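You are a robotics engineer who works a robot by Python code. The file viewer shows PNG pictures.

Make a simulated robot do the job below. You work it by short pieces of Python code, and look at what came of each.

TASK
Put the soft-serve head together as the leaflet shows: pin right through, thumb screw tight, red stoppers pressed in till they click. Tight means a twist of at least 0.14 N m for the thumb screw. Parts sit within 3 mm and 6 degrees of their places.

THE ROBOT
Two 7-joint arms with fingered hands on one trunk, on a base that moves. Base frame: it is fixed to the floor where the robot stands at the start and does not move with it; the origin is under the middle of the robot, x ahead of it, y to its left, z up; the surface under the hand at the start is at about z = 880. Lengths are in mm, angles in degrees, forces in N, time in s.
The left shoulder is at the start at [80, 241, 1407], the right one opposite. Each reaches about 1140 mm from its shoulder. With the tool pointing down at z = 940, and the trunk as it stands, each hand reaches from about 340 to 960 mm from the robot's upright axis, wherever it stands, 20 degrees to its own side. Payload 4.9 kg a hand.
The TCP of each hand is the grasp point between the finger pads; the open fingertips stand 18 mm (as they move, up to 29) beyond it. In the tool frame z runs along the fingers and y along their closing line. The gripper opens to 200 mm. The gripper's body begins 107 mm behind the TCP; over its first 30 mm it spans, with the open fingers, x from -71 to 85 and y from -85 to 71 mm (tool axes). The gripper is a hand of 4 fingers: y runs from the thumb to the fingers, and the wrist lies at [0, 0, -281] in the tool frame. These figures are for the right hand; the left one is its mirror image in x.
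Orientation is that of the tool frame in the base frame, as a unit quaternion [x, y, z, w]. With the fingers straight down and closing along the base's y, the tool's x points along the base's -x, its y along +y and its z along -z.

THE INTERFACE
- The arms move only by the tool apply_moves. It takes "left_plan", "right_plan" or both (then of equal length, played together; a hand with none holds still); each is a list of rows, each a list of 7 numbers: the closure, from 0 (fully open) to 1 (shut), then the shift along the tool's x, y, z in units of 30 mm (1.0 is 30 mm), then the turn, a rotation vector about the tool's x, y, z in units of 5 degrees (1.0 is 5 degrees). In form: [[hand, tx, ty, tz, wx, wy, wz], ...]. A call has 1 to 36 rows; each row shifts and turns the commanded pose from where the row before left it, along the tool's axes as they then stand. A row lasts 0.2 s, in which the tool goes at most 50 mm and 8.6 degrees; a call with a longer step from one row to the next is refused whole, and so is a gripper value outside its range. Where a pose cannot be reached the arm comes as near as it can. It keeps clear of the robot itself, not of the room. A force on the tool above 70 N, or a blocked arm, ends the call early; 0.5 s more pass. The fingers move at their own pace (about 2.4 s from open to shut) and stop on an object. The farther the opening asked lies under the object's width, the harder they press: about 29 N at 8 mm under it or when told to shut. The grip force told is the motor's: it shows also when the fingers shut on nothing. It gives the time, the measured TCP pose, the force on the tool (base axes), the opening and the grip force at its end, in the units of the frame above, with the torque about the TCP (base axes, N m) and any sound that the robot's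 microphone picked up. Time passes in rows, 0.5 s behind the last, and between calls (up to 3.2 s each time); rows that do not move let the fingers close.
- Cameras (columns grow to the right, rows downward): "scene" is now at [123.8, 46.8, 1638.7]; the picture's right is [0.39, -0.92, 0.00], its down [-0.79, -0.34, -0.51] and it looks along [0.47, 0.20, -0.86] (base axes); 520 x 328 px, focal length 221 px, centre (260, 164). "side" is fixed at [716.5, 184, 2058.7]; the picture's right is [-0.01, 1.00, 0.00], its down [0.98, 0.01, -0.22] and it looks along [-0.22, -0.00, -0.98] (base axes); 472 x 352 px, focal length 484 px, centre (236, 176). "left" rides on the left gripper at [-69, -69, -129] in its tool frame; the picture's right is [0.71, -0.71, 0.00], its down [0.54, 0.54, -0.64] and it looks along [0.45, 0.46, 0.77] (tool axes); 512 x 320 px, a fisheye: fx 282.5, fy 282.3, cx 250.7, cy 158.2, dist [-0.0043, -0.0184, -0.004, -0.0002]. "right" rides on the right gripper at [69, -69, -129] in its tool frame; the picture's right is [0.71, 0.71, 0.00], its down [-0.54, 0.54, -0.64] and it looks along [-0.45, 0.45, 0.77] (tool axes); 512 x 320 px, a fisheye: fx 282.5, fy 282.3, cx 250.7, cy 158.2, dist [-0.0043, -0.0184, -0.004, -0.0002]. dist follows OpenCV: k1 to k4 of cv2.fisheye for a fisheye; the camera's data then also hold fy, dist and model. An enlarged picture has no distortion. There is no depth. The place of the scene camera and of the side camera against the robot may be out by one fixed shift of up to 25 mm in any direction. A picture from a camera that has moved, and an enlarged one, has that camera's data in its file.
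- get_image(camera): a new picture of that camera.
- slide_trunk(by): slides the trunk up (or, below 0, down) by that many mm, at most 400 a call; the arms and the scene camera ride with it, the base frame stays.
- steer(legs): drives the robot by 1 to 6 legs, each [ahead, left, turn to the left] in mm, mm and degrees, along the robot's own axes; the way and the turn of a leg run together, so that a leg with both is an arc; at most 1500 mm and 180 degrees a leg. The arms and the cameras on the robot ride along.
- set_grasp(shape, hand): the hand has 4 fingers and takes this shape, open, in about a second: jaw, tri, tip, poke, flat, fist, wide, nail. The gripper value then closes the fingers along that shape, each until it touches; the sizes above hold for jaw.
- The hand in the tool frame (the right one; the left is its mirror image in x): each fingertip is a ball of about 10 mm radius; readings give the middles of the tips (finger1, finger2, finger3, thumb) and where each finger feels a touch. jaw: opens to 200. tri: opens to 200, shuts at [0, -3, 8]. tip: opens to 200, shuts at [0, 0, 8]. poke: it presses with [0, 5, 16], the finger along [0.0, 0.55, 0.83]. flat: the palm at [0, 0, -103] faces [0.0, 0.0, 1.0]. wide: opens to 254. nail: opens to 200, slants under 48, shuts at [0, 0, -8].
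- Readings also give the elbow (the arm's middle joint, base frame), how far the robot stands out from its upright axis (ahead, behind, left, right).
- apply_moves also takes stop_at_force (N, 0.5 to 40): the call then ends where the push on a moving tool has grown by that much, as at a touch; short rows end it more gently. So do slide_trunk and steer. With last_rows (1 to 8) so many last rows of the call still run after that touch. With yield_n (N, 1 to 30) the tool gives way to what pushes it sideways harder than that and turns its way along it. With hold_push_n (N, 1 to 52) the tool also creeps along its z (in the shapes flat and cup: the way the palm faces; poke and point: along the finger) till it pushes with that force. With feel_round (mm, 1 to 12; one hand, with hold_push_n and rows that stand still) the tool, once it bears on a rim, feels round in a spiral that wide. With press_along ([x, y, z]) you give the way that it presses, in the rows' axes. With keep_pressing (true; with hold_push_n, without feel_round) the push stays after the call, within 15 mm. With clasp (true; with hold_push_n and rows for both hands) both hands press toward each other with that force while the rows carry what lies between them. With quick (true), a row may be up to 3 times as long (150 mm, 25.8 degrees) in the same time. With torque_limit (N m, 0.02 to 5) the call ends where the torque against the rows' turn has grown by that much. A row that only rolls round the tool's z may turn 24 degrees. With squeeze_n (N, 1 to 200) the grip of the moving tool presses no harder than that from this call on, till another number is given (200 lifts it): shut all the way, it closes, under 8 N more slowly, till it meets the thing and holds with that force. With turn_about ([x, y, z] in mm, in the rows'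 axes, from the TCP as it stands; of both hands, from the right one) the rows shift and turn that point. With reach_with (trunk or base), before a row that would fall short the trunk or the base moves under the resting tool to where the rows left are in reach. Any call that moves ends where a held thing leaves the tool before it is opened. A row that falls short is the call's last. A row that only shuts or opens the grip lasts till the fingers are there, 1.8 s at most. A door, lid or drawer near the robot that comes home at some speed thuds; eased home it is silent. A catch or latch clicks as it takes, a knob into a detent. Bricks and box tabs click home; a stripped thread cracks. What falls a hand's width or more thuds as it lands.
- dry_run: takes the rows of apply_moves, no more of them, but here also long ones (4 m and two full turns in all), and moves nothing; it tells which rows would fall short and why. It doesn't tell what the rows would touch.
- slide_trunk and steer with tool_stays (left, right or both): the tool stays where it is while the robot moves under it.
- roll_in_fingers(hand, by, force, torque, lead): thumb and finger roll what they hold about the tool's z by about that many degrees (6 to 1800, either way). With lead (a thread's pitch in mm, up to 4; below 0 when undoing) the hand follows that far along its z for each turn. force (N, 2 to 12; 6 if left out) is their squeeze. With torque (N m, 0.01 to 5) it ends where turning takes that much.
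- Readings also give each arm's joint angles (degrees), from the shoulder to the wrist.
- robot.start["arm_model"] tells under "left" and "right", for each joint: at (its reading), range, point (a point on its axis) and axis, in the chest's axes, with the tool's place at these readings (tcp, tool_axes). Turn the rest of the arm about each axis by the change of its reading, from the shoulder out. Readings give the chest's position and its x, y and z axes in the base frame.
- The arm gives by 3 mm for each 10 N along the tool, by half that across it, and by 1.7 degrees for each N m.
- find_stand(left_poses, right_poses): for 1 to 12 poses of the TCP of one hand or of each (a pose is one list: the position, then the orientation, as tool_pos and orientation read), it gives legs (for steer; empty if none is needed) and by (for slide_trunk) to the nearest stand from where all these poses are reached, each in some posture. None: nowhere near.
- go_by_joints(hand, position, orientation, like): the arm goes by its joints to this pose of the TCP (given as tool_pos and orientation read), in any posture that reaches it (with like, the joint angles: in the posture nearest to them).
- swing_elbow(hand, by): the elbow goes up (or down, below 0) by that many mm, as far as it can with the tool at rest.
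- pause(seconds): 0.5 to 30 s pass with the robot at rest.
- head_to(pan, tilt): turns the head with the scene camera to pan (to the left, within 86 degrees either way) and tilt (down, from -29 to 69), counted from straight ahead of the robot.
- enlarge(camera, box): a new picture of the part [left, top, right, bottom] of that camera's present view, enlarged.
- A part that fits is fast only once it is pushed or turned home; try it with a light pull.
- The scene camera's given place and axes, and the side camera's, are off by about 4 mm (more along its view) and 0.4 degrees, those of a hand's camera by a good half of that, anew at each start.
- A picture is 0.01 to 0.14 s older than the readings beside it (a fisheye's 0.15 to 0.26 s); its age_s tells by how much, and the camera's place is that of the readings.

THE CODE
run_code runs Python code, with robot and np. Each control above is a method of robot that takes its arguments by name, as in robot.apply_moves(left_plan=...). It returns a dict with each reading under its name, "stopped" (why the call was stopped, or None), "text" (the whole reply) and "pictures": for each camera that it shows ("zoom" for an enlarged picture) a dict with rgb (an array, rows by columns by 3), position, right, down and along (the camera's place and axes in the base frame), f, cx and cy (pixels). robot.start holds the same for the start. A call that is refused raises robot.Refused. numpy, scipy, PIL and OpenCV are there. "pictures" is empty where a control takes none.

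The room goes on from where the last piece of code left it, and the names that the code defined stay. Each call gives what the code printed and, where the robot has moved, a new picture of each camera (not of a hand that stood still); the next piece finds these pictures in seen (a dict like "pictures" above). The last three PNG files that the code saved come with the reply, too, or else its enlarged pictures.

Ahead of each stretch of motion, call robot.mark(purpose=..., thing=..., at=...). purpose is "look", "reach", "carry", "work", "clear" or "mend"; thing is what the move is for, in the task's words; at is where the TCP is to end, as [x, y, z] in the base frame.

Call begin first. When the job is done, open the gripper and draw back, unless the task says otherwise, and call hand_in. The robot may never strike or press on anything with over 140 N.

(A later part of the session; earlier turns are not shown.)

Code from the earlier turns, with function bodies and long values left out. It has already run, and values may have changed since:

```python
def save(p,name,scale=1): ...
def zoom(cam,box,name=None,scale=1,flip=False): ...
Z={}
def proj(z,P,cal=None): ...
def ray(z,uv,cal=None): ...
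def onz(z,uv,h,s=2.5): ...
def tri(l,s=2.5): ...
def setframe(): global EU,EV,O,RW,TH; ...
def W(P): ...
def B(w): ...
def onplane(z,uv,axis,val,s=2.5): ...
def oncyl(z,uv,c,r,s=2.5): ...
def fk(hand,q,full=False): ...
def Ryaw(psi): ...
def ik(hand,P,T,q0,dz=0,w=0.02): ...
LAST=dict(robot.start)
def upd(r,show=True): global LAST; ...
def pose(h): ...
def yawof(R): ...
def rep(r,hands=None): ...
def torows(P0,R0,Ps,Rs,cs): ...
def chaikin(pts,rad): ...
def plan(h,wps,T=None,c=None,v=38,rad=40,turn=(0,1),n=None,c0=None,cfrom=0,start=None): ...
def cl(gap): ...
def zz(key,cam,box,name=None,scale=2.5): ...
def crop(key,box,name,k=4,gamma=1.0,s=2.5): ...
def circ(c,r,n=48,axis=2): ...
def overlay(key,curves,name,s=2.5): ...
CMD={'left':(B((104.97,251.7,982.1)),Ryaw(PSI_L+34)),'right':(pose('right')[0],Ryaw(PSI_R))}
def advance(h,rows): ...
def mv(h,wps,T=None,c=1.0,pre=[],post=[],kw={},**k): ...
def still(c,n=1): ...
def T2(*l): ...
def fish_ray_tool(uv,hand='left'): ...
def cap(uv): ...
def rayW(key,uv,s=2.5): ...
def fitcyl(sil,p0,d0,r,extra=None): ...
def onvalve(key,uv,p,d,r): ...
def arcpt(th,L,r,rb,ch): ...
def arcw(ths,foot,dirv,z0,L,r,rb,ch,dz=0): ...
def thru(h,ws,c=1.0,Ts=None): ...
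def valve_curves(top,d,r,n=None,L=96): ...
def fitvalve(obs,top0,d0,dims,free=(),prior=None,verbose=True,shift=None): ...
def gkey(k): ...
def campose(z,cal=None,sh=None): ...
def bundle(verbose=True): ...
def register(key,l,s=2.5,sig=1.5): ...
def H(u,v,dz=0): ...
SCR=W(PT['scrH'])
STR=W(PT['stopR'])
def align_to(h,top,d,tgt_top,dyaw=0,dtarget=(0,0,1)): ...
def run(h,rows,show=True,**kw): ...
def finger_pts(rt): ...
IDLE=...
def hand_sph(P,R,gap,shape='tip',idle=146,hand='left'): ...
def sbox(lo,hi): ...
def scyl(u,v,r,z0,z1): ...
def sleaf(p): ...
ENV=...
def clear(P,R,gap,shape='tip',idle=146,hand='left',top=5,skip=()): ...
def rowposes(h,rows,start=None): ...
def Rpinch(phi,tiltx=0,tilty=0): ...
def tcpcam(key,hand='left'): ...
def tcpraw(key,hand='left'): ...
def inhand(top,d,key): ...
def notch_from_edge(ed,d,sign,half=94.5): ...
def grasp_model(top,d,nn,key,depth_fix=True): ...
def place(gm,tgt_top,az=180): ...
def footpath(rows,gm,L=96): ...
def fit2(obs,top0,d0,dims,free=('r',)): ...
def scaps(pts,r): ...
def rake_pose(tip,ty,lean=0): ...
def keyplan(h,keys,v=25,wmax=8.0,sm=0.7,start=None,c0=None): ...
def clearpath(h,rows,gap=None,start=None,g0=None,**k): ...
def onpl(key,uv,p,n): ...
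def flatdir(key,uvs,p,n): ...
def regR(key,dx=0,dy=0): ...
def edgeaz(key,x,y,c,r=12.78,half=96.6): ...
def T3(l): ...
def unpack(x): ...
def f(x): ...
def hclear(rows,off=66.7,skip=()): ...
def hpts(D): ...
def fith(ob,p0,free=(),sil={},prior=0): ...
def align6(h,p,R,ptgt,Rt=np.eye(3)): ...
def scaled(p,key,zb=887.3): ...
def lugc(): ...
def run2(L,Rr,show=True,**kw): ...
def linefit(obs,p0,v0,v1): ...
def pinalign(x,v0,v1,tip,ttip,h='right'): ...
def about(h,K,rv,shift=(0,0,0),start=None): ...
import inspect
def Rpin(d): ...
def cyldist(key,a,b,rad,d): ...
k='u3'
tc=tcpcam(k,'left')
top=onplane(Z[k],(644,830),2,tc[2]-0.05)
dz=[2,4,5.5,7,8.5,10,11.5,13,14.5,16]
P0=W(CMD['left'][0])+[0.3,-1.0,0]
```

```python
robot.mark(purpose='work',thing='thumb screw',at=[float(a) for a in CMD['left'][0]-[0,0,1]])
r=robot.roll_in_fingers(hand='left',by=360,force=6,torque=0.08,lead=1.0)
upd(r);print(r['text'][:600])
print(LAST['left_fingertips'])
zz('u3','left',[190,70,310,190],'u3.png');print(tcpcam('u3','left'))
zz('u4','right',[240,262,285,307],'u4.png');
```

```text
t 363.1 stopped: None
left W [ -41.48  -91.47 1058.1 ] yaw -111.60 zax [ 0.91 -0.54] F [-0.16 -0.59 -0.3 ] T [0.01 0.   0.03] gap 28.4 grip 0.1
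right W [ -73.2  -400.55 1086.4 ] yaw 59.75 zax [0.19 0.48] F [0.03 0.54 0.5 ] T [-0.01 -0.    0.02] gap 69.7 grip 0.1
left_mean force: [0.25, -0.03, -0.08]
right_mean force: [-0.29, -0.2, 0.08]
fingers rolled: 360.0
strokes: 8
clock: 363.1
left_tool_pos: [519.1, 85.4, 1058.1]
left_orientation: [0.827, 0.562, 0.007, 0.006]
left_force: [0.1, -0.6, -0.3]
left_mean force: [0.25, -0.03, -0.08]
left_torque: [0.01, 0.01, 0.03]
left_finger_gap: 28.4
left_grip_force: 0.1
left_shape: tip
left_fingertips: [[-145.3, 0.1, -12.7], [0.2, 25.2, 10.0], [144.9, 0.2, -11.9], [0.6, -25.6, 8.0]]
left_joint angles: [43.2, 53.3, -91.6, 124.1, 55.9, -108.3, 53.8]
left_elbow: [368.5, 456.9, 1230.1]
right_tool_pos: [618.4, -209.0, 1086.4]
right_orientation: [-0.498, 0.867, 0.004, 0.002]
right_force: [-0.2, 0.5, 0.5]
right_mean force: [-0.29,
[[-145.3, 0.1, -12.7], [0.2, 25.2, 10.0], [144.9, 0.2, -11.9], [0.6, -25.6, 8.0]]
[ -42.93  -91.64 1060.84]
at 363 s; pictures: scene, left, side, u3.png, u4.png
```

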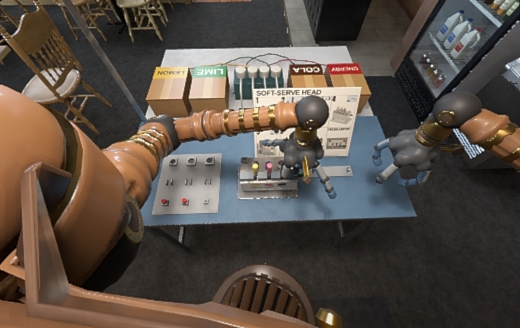

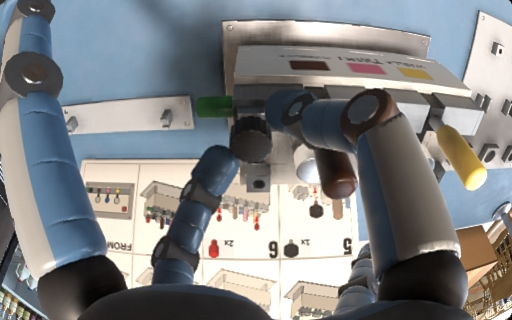

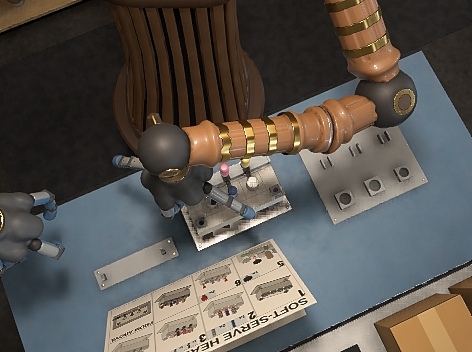

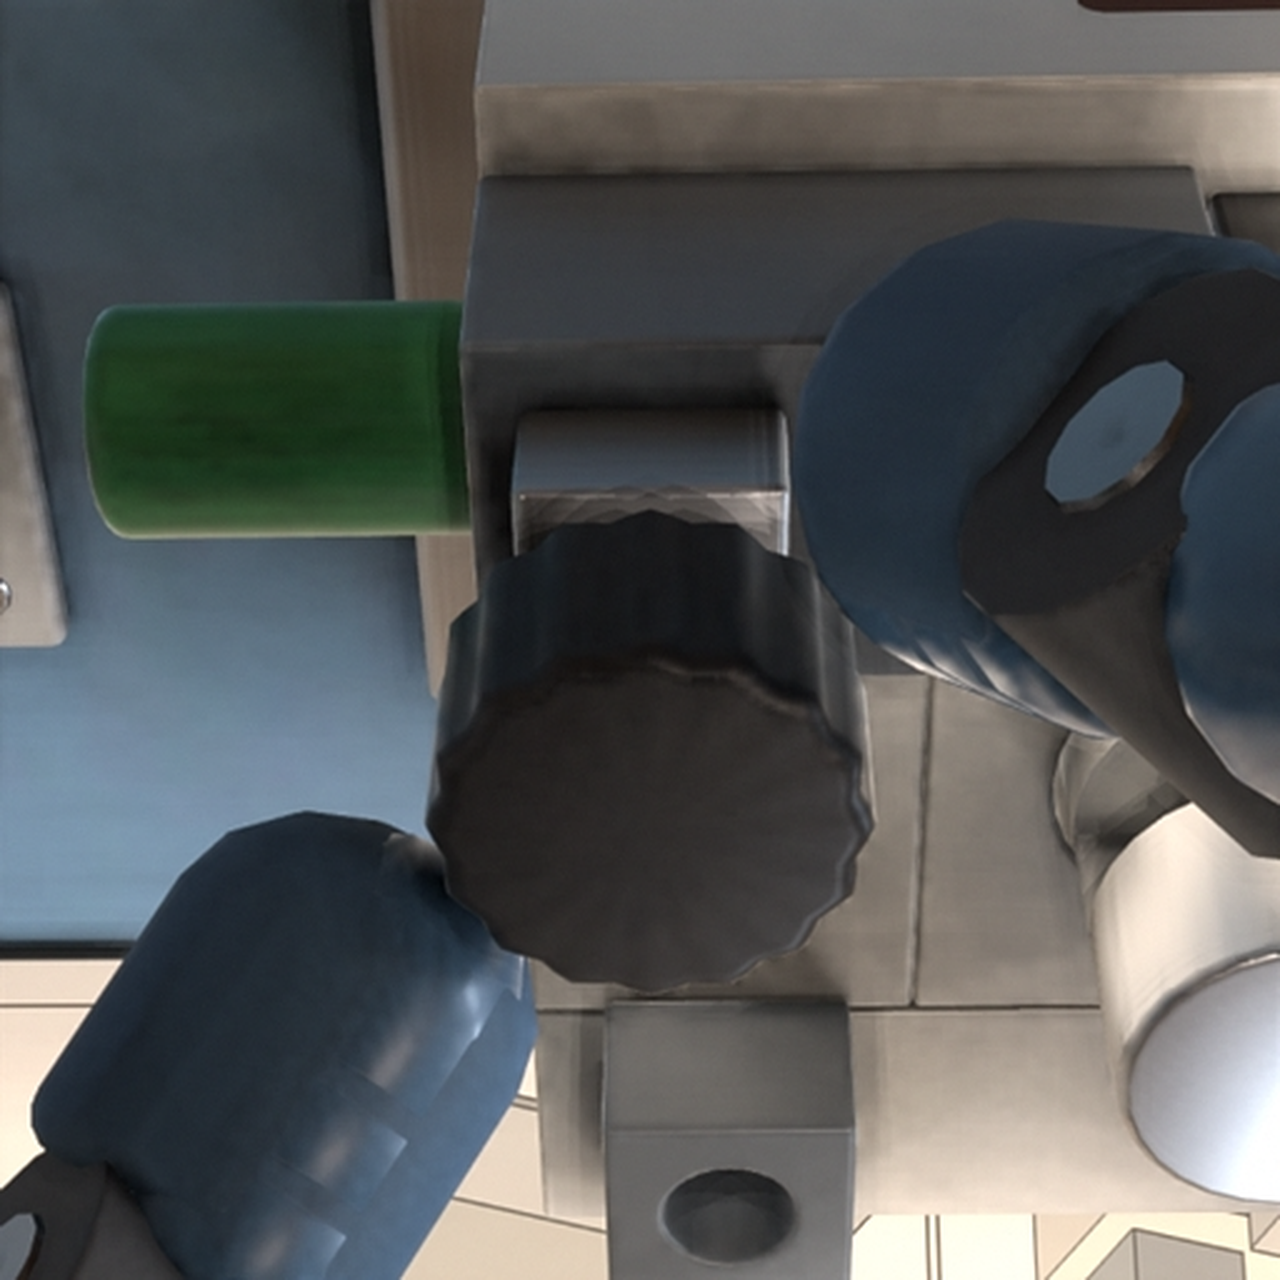

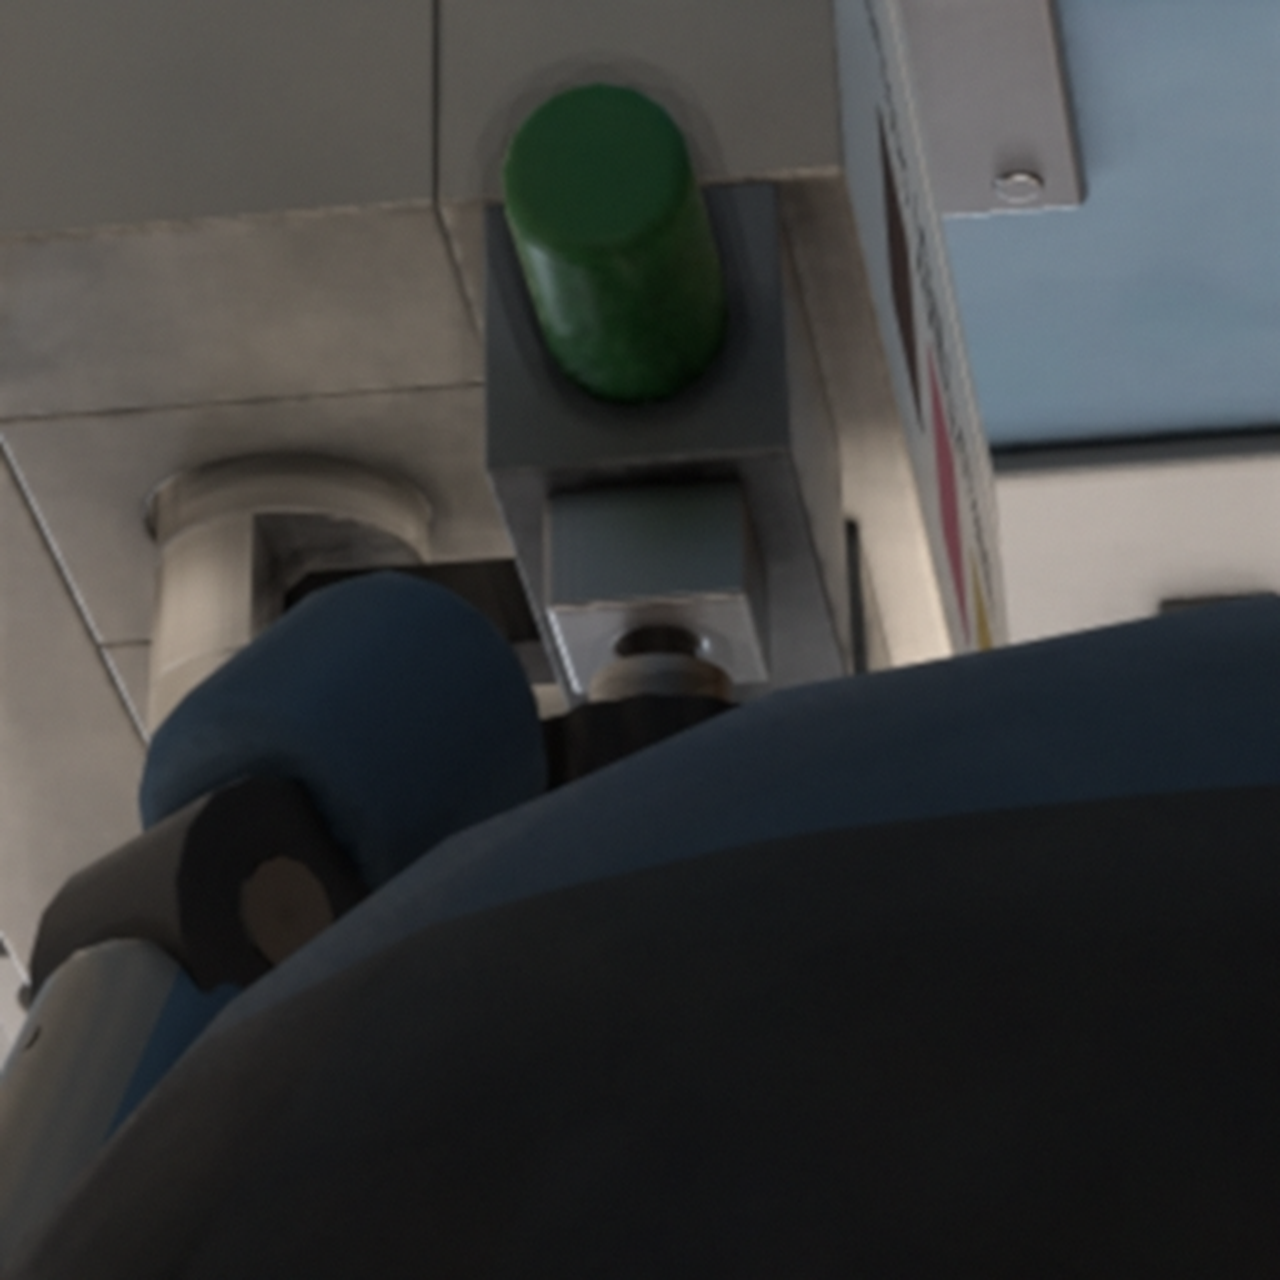

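```python
print(r['text']);print(r.keys())
zz('u5','scene',[235,140,335,203],'u5.png');
zz('u6','side',[170,140,290,230],'u6.png');
```

```text
clock: 363.1
left_tool_pos: [519.1, 85.4, 1058.1]
left_orientation: [0.827, 0.562, 0.007, 0.006]
left_force: [0.1, -0.6, -0.3]
left_mean force: [0.25, -0.03, -0.08]
left_torque: [0.01, 0.01, 0.03]
left_finger_gap: 28.4
left_grip_force: 0.1
left_shape: tip
left_fingertips: [[-145.3, 0.1, -12.7], [0.2, 25.2, 10.0], [144.9, 0.2, -11.9], [0.6, -25.6, 8.0]]
left_joint angles: [43.2, 53.3, -91.6, 124.1, 55.9, -108.3, 53.8]
left_elbow: [368.5, 456.9, 1230.1]
right_tool_pos: [618.4, -209.0, 1086.4]
right_orientation: [-0.498, 0.867, 0.004, 0.002]
right_force: [-0.2, 0.5, 0.5]
right_mean force: [-0.29, -0.2, 0.08]
right_torque: [-0.01, -0.01, 0.02]
right_finger_gap: 69.7
right_grip_force: 0.1
right_shape: jaw
right_fingertips: [[44.5, 0.6, 8.0], [0.1, 44.2, 8.4], [-45.3, -0.2, 8.3], [0.2, -44.8, 7.7]]
right_joint angles: [53.6, 73.3, -95.6, 113.7, 72.3, -90.7, -89.0]
right_elbow: [364.0, -559.4, 1367.1]
trunk travel left (down, up): [-518.0, 322.0]
robot x, y, heading: [2.0, 1.9, -0.0]
stands out: [707.0, 300.0, 548.0, 634.0]
chest position: [16.6, 8.6, 1502.5]
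chest axes: [[0.9999, -0.0001, -0.0108], [0.0, 1.0, -0.0061], [0.0108, 0.0061, 0.9999]]
head pan, tilt: [23.2, 58.4]
fingers rolled: 360.0
strokes: 8
dict_keys(['stopped', 'text', 'clock', 'left_tool_pos', 'left_orientation', 'left_force', 'left_mean force', 'left_torque', 'left_finger_gap', 'left_grip_force', 'left_shape', 'left_fingertips', 'left_joint angles', 'left_elbow', 'right_tool_pos', 'right_orientation', 'right_force', 'right_mean force', 'right_torque', 'right_finger_gap', 'right_grip_force', 'right_shape', 'right_fingertips', 'right_joint angles', 'right_elbow', 'trunk travel left (down, up)', 'robot x, y, heading', 'stands out', 'chest position', 'chest axes', 'head pan, tilt', 'fingers rolled', 'strokes', 'pictures'])
at 363 s; pictures: u5.png, u6.png
```

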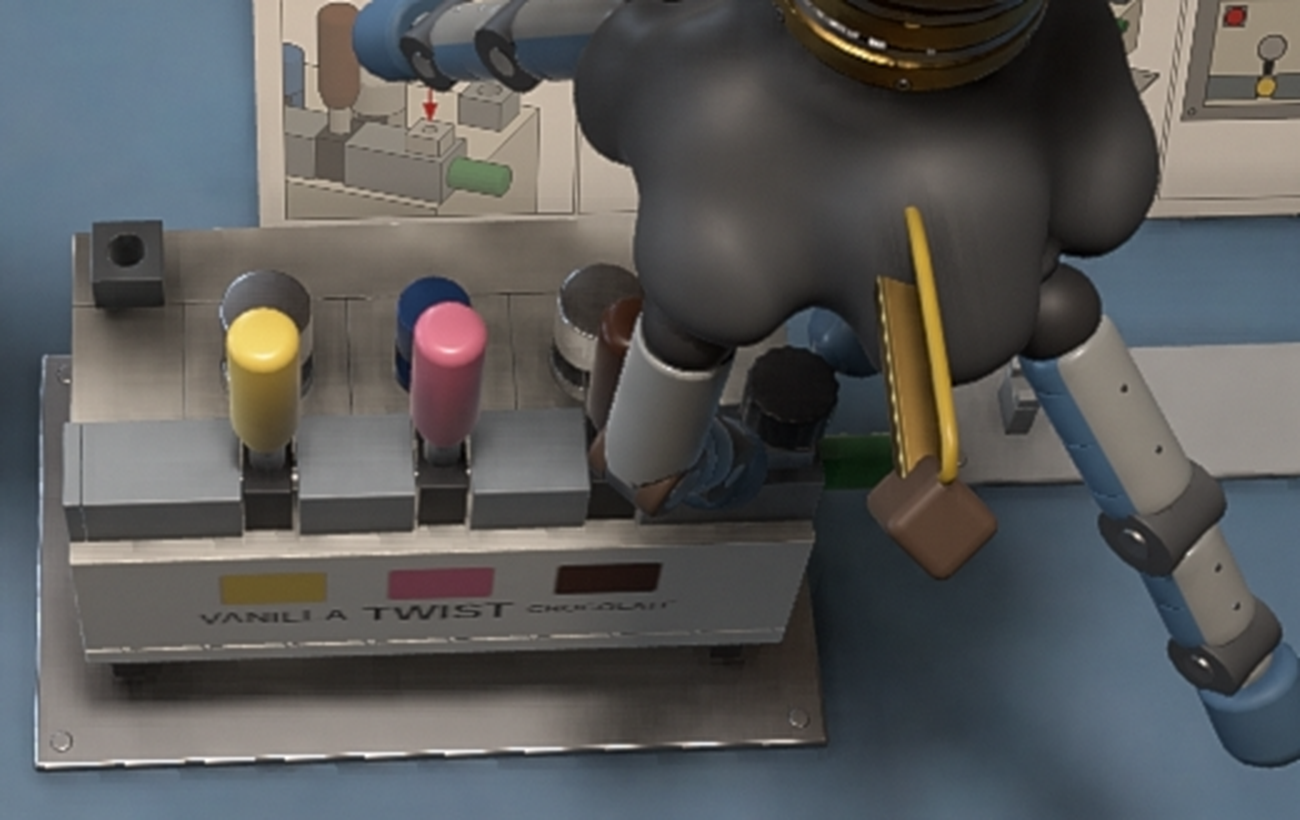

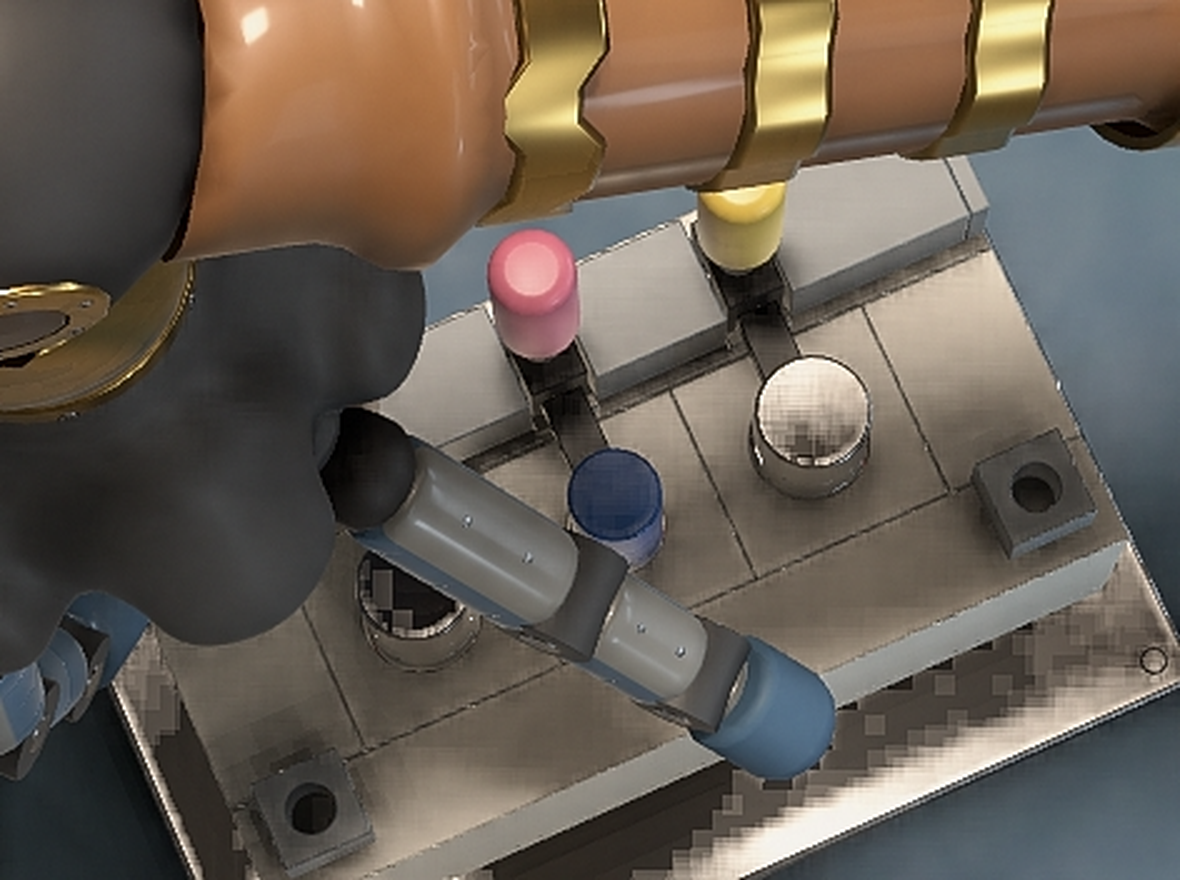

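```python
CMD['left']=pose('left')
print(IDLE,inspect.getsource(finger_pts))
for n,c in [('blue',(0,0)),('vR',(0,-48)),('hBrown',(-41,-48)),('hPink',(-41,0))]:
    print(n,1150-ENV[n](np.array([[c[0],c[1],1150.]]))[0], 30-ENV[n](np.array([[c[0]+30,c[1],1080.]]))[0])
for ph in [-10,-13,-16,-19,-22,-26,-30,-35,-50,-53,-56,-59,-63]:
    print(ph,[clear(B([-41,-93.1,1059]),Rpinch(ph),g,idle=i,top=2,skip=('boss','lugs')) for g,i in [(21,116),(21,130),(29,146)]])
zz('u7','left',[280,80,440,240],'u7.png');
```

```text
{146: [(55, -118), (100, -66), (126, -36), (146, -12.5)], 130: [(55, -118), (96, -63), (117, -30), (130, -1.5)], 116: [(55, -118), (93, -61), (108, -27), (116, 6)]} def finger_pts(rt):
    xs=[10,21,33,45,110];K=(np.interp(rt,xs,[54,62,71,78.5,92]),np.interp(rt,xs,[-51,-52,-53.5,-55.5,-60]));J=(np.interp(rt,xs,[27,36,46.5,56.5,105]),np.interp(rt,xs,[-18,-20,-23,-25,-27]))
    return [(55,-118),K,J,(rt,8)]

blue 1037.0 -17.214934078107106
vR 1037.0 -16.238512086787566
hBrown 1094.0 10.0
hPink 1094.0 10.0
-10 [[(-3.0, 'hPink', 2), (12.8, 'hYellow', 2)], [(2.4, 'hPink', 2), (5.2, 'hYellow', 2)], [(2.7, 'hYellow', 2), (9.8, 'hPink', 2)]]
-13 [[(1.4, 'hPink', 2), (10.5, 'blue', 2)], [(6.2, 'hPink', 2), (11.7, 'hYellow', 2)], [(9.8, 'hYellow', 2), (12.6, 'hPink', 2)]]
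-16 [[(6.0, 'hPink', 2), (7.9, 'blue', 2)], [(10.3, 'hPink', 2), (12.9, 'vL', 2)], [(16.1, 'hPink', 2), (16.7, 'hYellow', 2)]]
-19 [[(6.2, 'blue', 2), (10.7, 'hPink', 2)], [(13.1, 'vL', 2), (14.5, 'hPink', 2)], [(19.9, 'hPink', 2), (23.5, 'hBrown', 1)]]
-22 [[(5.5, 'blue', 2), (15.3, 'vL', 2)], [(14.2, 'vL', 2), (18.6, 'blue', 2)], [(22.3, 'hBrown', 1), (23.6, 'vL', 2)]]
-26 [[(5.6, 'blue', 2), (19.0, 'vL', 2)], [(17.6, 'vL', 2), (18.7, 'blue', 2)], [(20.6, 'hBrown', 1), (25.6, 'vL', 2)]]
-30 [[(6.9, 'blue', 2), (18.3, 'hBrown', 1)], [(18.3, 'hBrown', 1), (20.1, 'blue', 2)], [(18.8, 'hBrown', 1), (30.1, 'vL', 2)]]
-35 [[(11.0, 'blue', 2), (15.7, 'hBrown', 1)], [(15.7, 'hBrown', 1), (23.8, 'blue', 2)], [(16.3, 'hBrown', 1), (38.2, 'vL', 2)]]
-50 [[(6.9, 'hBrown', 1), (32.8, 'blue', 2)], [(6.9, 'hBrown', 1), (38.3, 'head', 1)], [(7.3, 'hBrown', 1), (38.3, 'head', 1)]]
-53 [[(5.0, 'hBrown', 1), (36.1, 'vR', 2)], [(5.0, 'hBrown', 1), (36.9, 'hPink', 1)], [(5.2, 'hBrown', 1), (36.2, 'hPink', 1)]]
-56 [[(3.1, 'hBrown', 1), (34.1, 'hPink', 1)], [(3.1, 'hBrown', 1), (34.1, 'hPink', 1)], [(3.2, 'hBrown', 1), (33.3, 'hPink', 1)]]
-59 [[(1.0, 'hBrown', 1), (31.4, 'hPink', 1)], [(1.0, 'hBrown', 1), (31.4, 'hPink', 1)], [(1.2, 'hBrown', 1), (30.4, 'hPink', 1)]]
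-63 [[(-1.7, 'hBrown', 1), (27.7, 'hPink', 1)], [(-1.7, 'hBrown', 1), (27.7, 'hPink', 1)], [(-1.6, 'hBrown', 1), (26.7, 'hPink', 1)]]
at 363 s; pictures: u7.png
```

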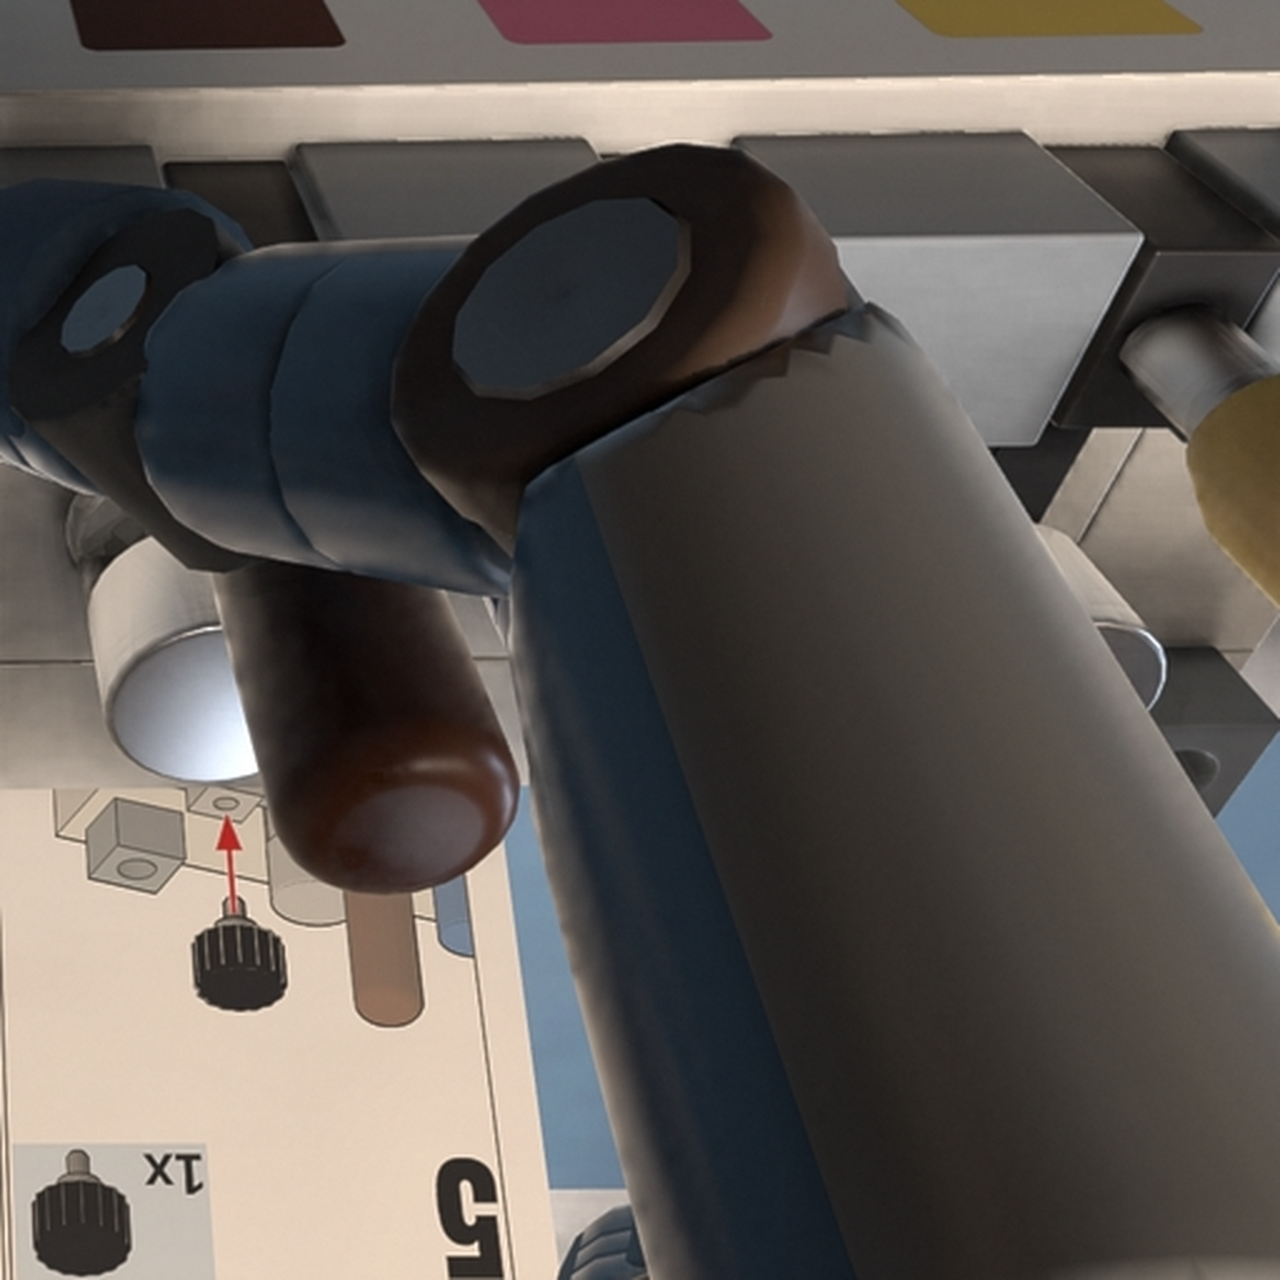

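```python
OP=cl(30)
def back(a): return [[OP,0,0,0,0,0,-a/10]]*2
def stroke(a=38): return still(1.0)+[[1.0,0,0,0,0,0,a/10]]*2+still(OP)
rows=back(30)+stroke()+back(38)+stroke()+back(38)+stroke()
print(len(rows),robot.dry_run(left_plan=rows)['text'][:120])
robot.mark(purpose='work',thing='thumb screw',at=[float(a) for a in CMD['left'][0]])
t0=LAST['clock']
r=run('left',rows,squeeze_n=8,torque_limit=0.1)
print(LAST['clock']-t0,LAST['left_fingertips'])
zz('u3','left',[190,70,310,190],'u3.png');print(tcpcam('u3','left'))
zz('u4','right',[240,262,285,307],'u4.png');
```

```text
18 every row is in reach
left fingertips at the last pose, as now bent (base frame): [[446.0, -41.0, 1071.0], [541.0, 73.0,
t 372.1 stopped: None
left W [ -43.27  -91.54 1059.3 ] yaw -119.84 zax [ 0.87 -0.61] F [-0.57 -0.29 -0.8 ] T [ 0.01 -0.02 -0.03] gap 29.7 grip 0.0
left joints allow a turn about the tool's z of: [230.0, -130.0]
cmd [ -41.48  -91.47 1058.1 ]
9.0 [[-140.5, -0.4, -8.4], [0.6, 24.2, 8.1], [140.3, -0.3, -9.2], [1.0, -23.0, 7.3]]
[ -44.01  -92.24 1059.  ]
at 372 s; pictures: scene, left, side, u3.png, u4.png
```

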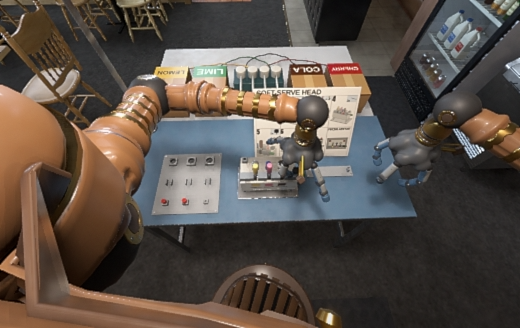

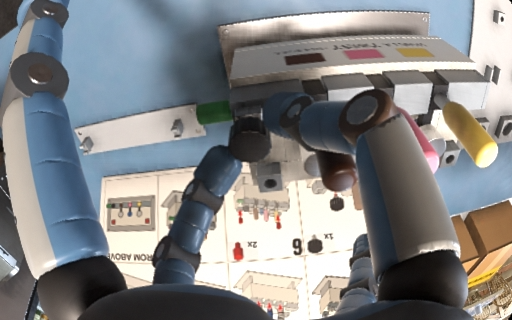

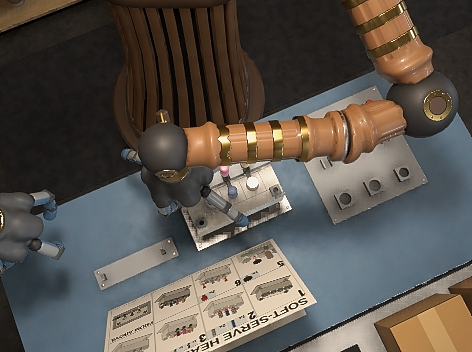

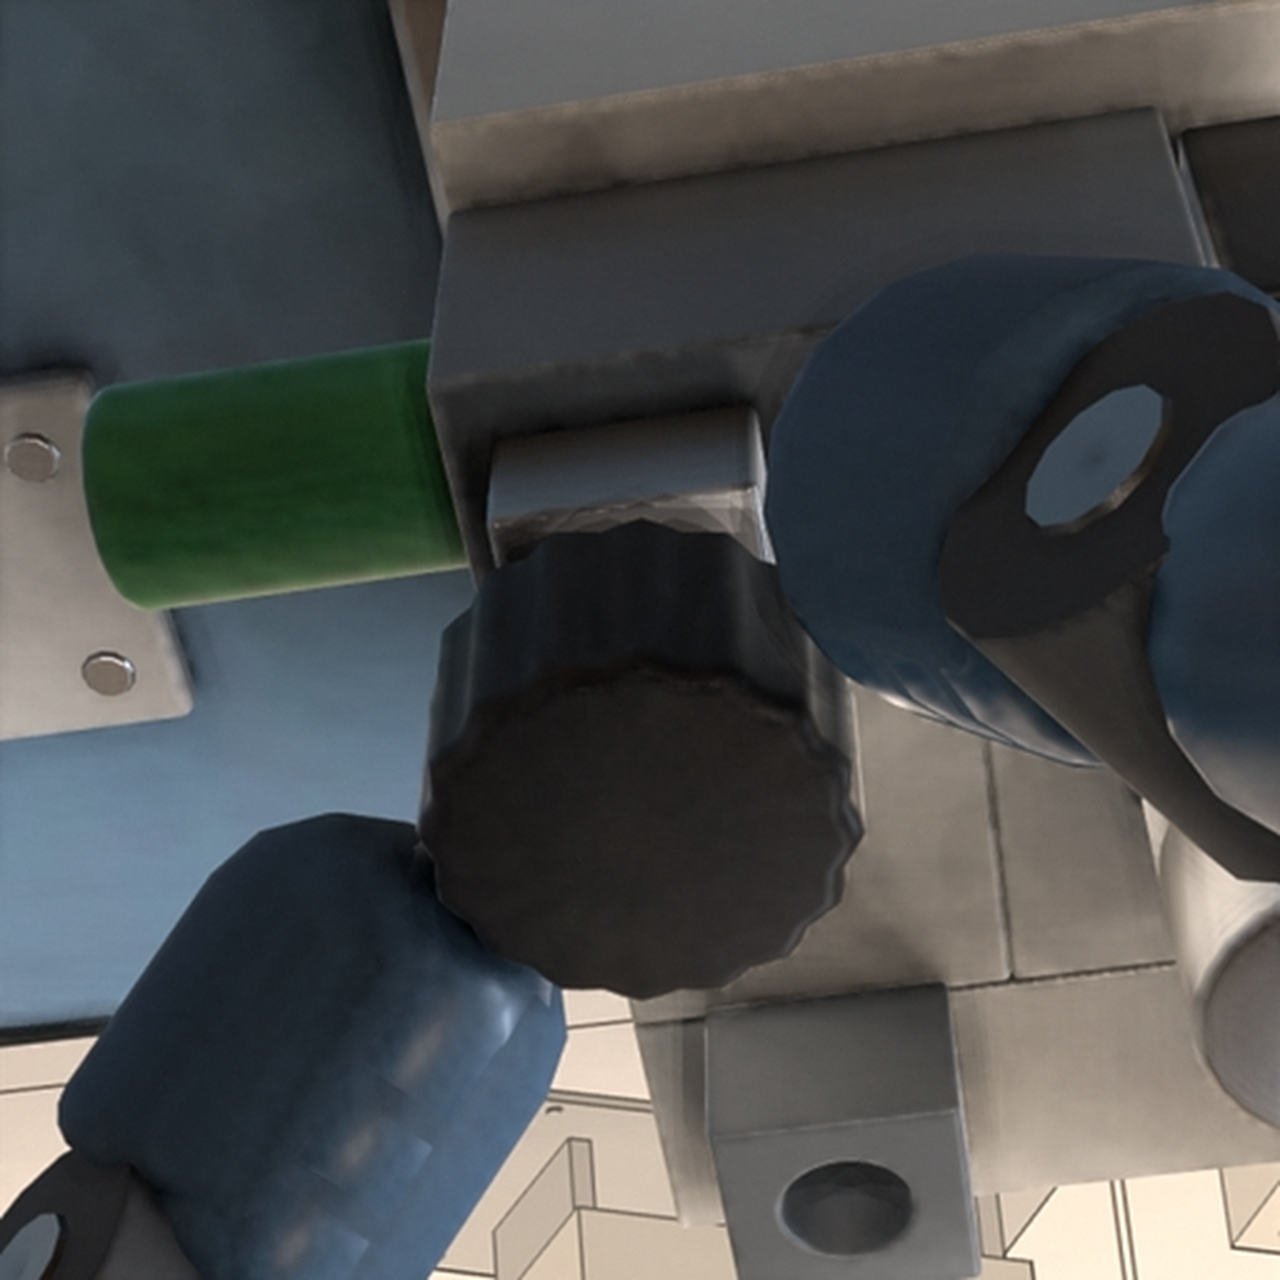

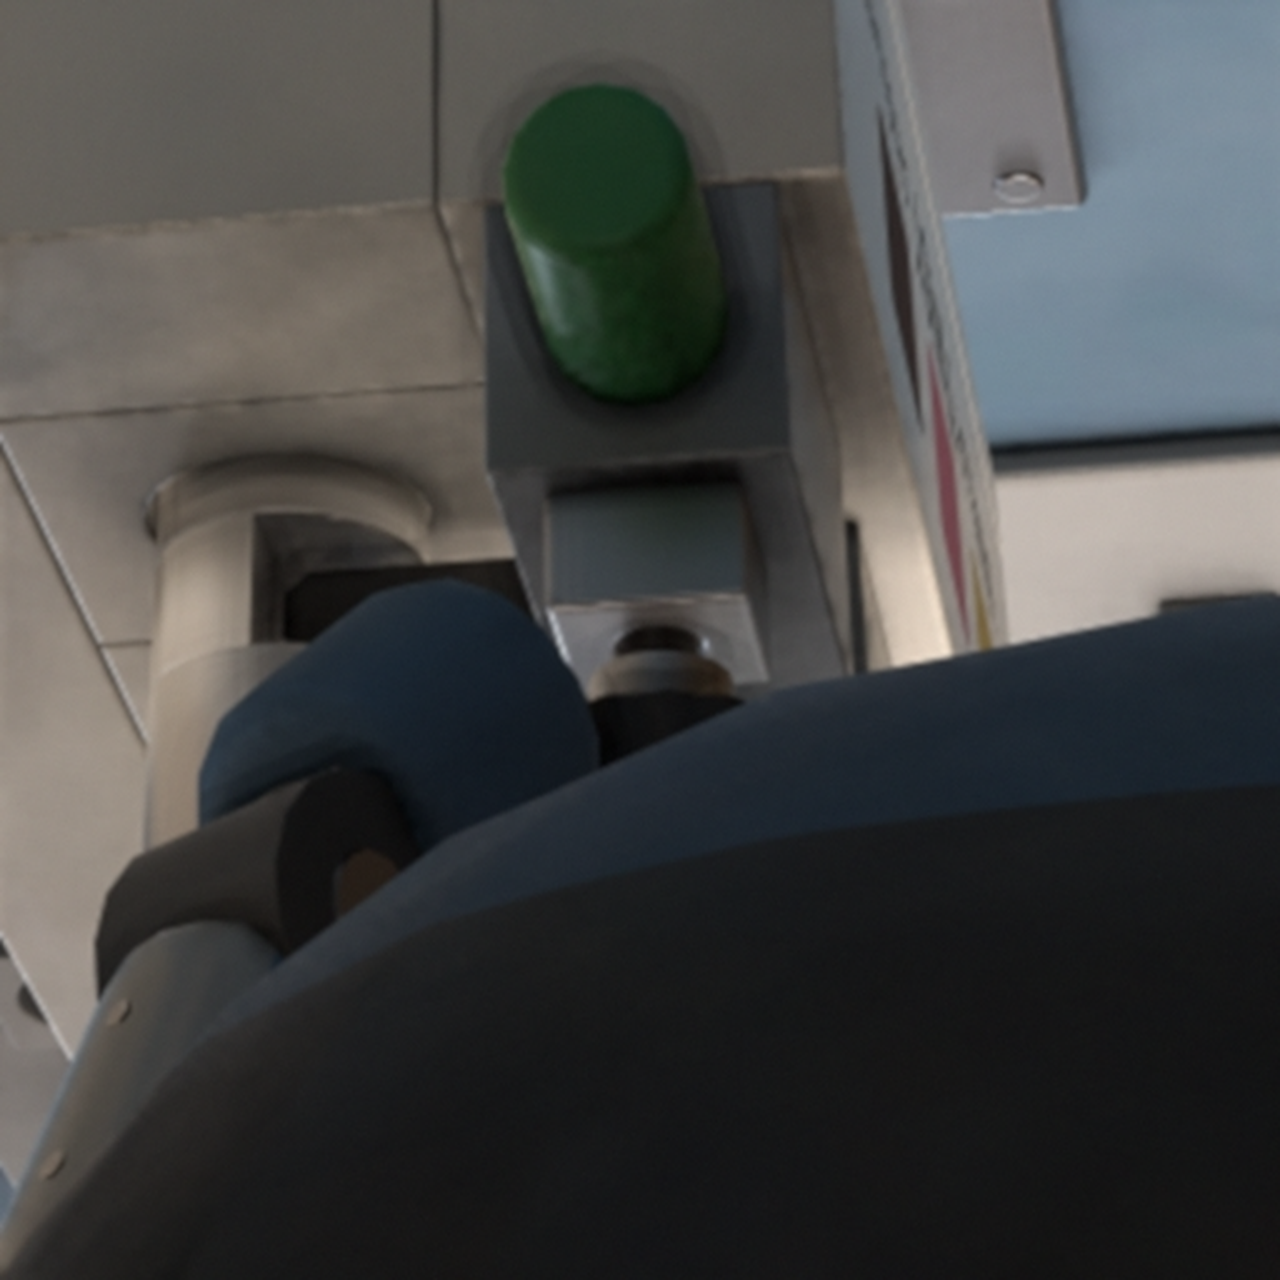

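```python
def stroke(a=38,dz=0.05): return still(1.0)+[[1.0,0,0,dz/60,0,0,a/10]]*2+still(OP)
robot.mark(purpose='work',thing='thumb screw',at=[float(a) for a in CMD['left'][0]-[0,0,1]])
for i in range(3):
    rows=(back(38)+stroke())*6
    r=run('left',rows,torque_limit=0.1)
    if r.get('stopped'): break
zz('u3','left',[190,70,310,190],'u3.png');print(tcpcam('u3','left'))
zz('u4','right',[240,262,285,307],'u4.png');
```

```text
t 389.4 stopped: None
left W [ -40.71  -91.72 1058.8 ] yaw -119.59 zax [ 0.89 -0.83] F [-0.27  0.12  0.6 ] T [ 0.    0.01 -0.03] gap 30.0 grip 0.0
left joints allow a turn about the tool's z of: [230.0, -130.0]
cmd [ -41.47  -91.48 1057.8 ]
t 406.7 stopped: None
left W [ -40.74  -92.25 1057.8 ] yaw -119.84 zax [ 0.98 -0.6 ] F [-0.11  0.49  0.9 ] T [-0.    0.01  0.01] gap 29.1 grip 0.0
left joints allow a turn about the tool's z of: [230.0, -130.0]
cmd [ -41.47  -91.48 1057.5 ]
t 424.2 stopped: None
left W [ -41.48  -91.47 1057.9 ] yaw -119.90 zax [ 0.86 -0.61] F [-0.02  0.67  0.  ] T [-0.    0.02  0.01] gap 29.9 grip 0.0
left joints allow a turn about the tool's z of: [230.0, -130.0]
cmd [ -41.46  -91.48 1057.2 ]
[ -43.03  -92.79 1060.5 ]
at 424 s; pictures: scene, side, u3.png, u4.png
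```

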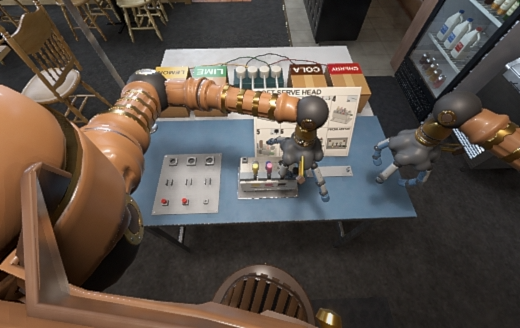

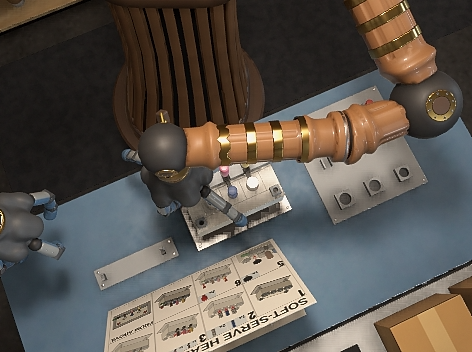

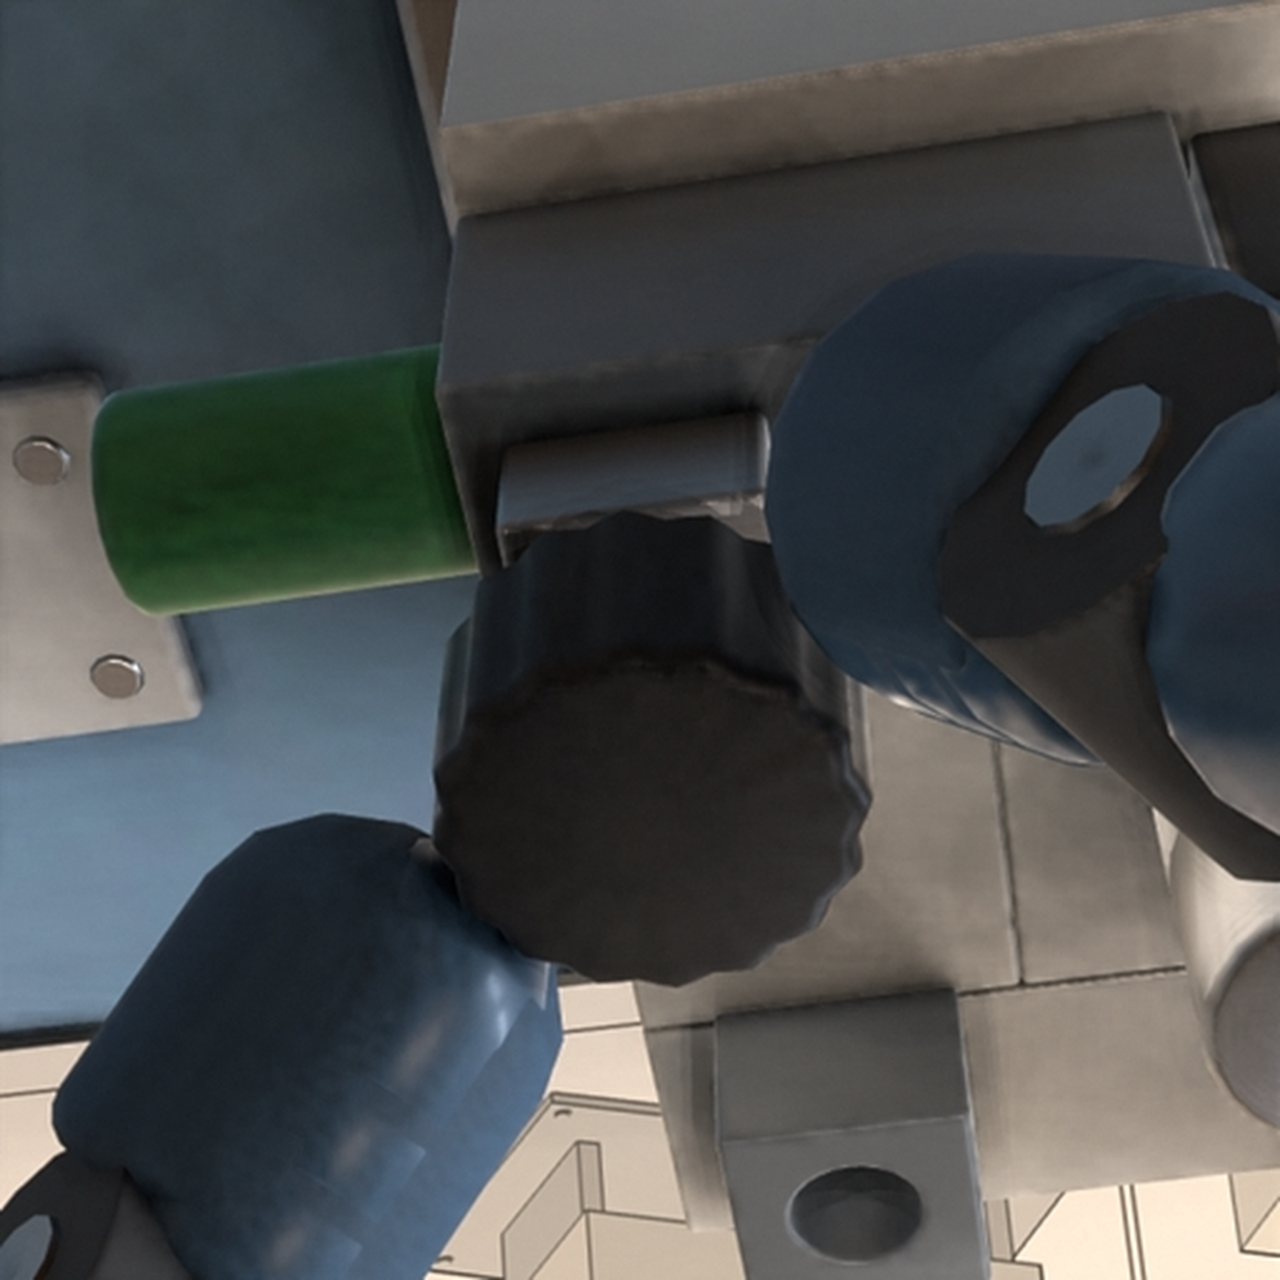

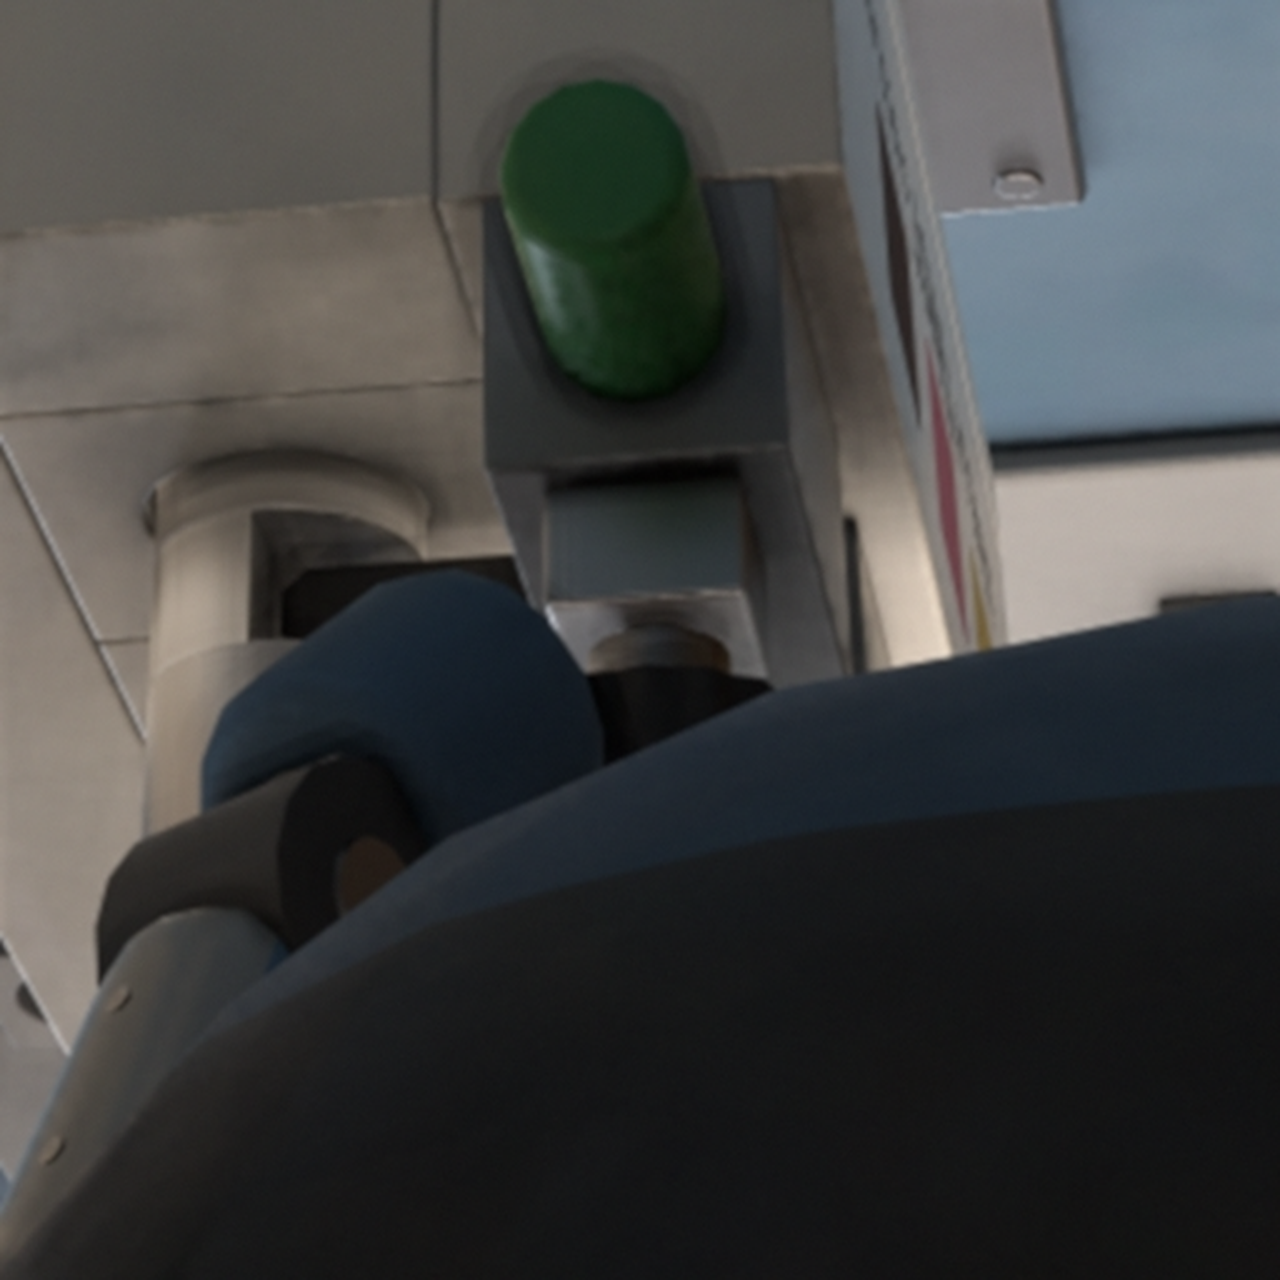

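```python
robot.mark(purpose='work',thing='thumb screw',at=[float(a) for a in CMD['left'][0]-[0,0,0.3]])
for i in range(6):
    rows=back(38)+still(1.0)+[[1.0,0,0,0.05/90,0,0,38/15]]*3
    r=run('left',(still(OP) if i else [])+rows,torque_limit=0.08,show=False)
    print(i,r['clock'],r.get('stopped'),r['left_torque'],r['left_grip_force'],'yaw %.1f'%yawof(pose('left')[1]))
    if r.get('stopped') or abs(r['left_torque'][2])>0.07: break
zz('u4','right',[240,262,285,307],'u4.png');
```

```text
0 426.9 None [-0.01, 0.02, 0.01] 8.2 yaw -120.3
1 430.4 None [-0.02, -0.03, 0.02] 8.0 yaw -120.1
2 434.1 None [-0.01, -0.02, 0.02] 7.8 yaw -120.0
3 437.8 None [0.03, -0.03, 0.01] 8.5 yaw -120.0
4 441.5 None [0.01, 0.0, 0.01] 8.3 yaw -120.0
5 445.0 None [-0.04, -0.01, 0.01] 7.6 yaw -120.1
at 445 s; pictures: scene, left, side, u4.png
```

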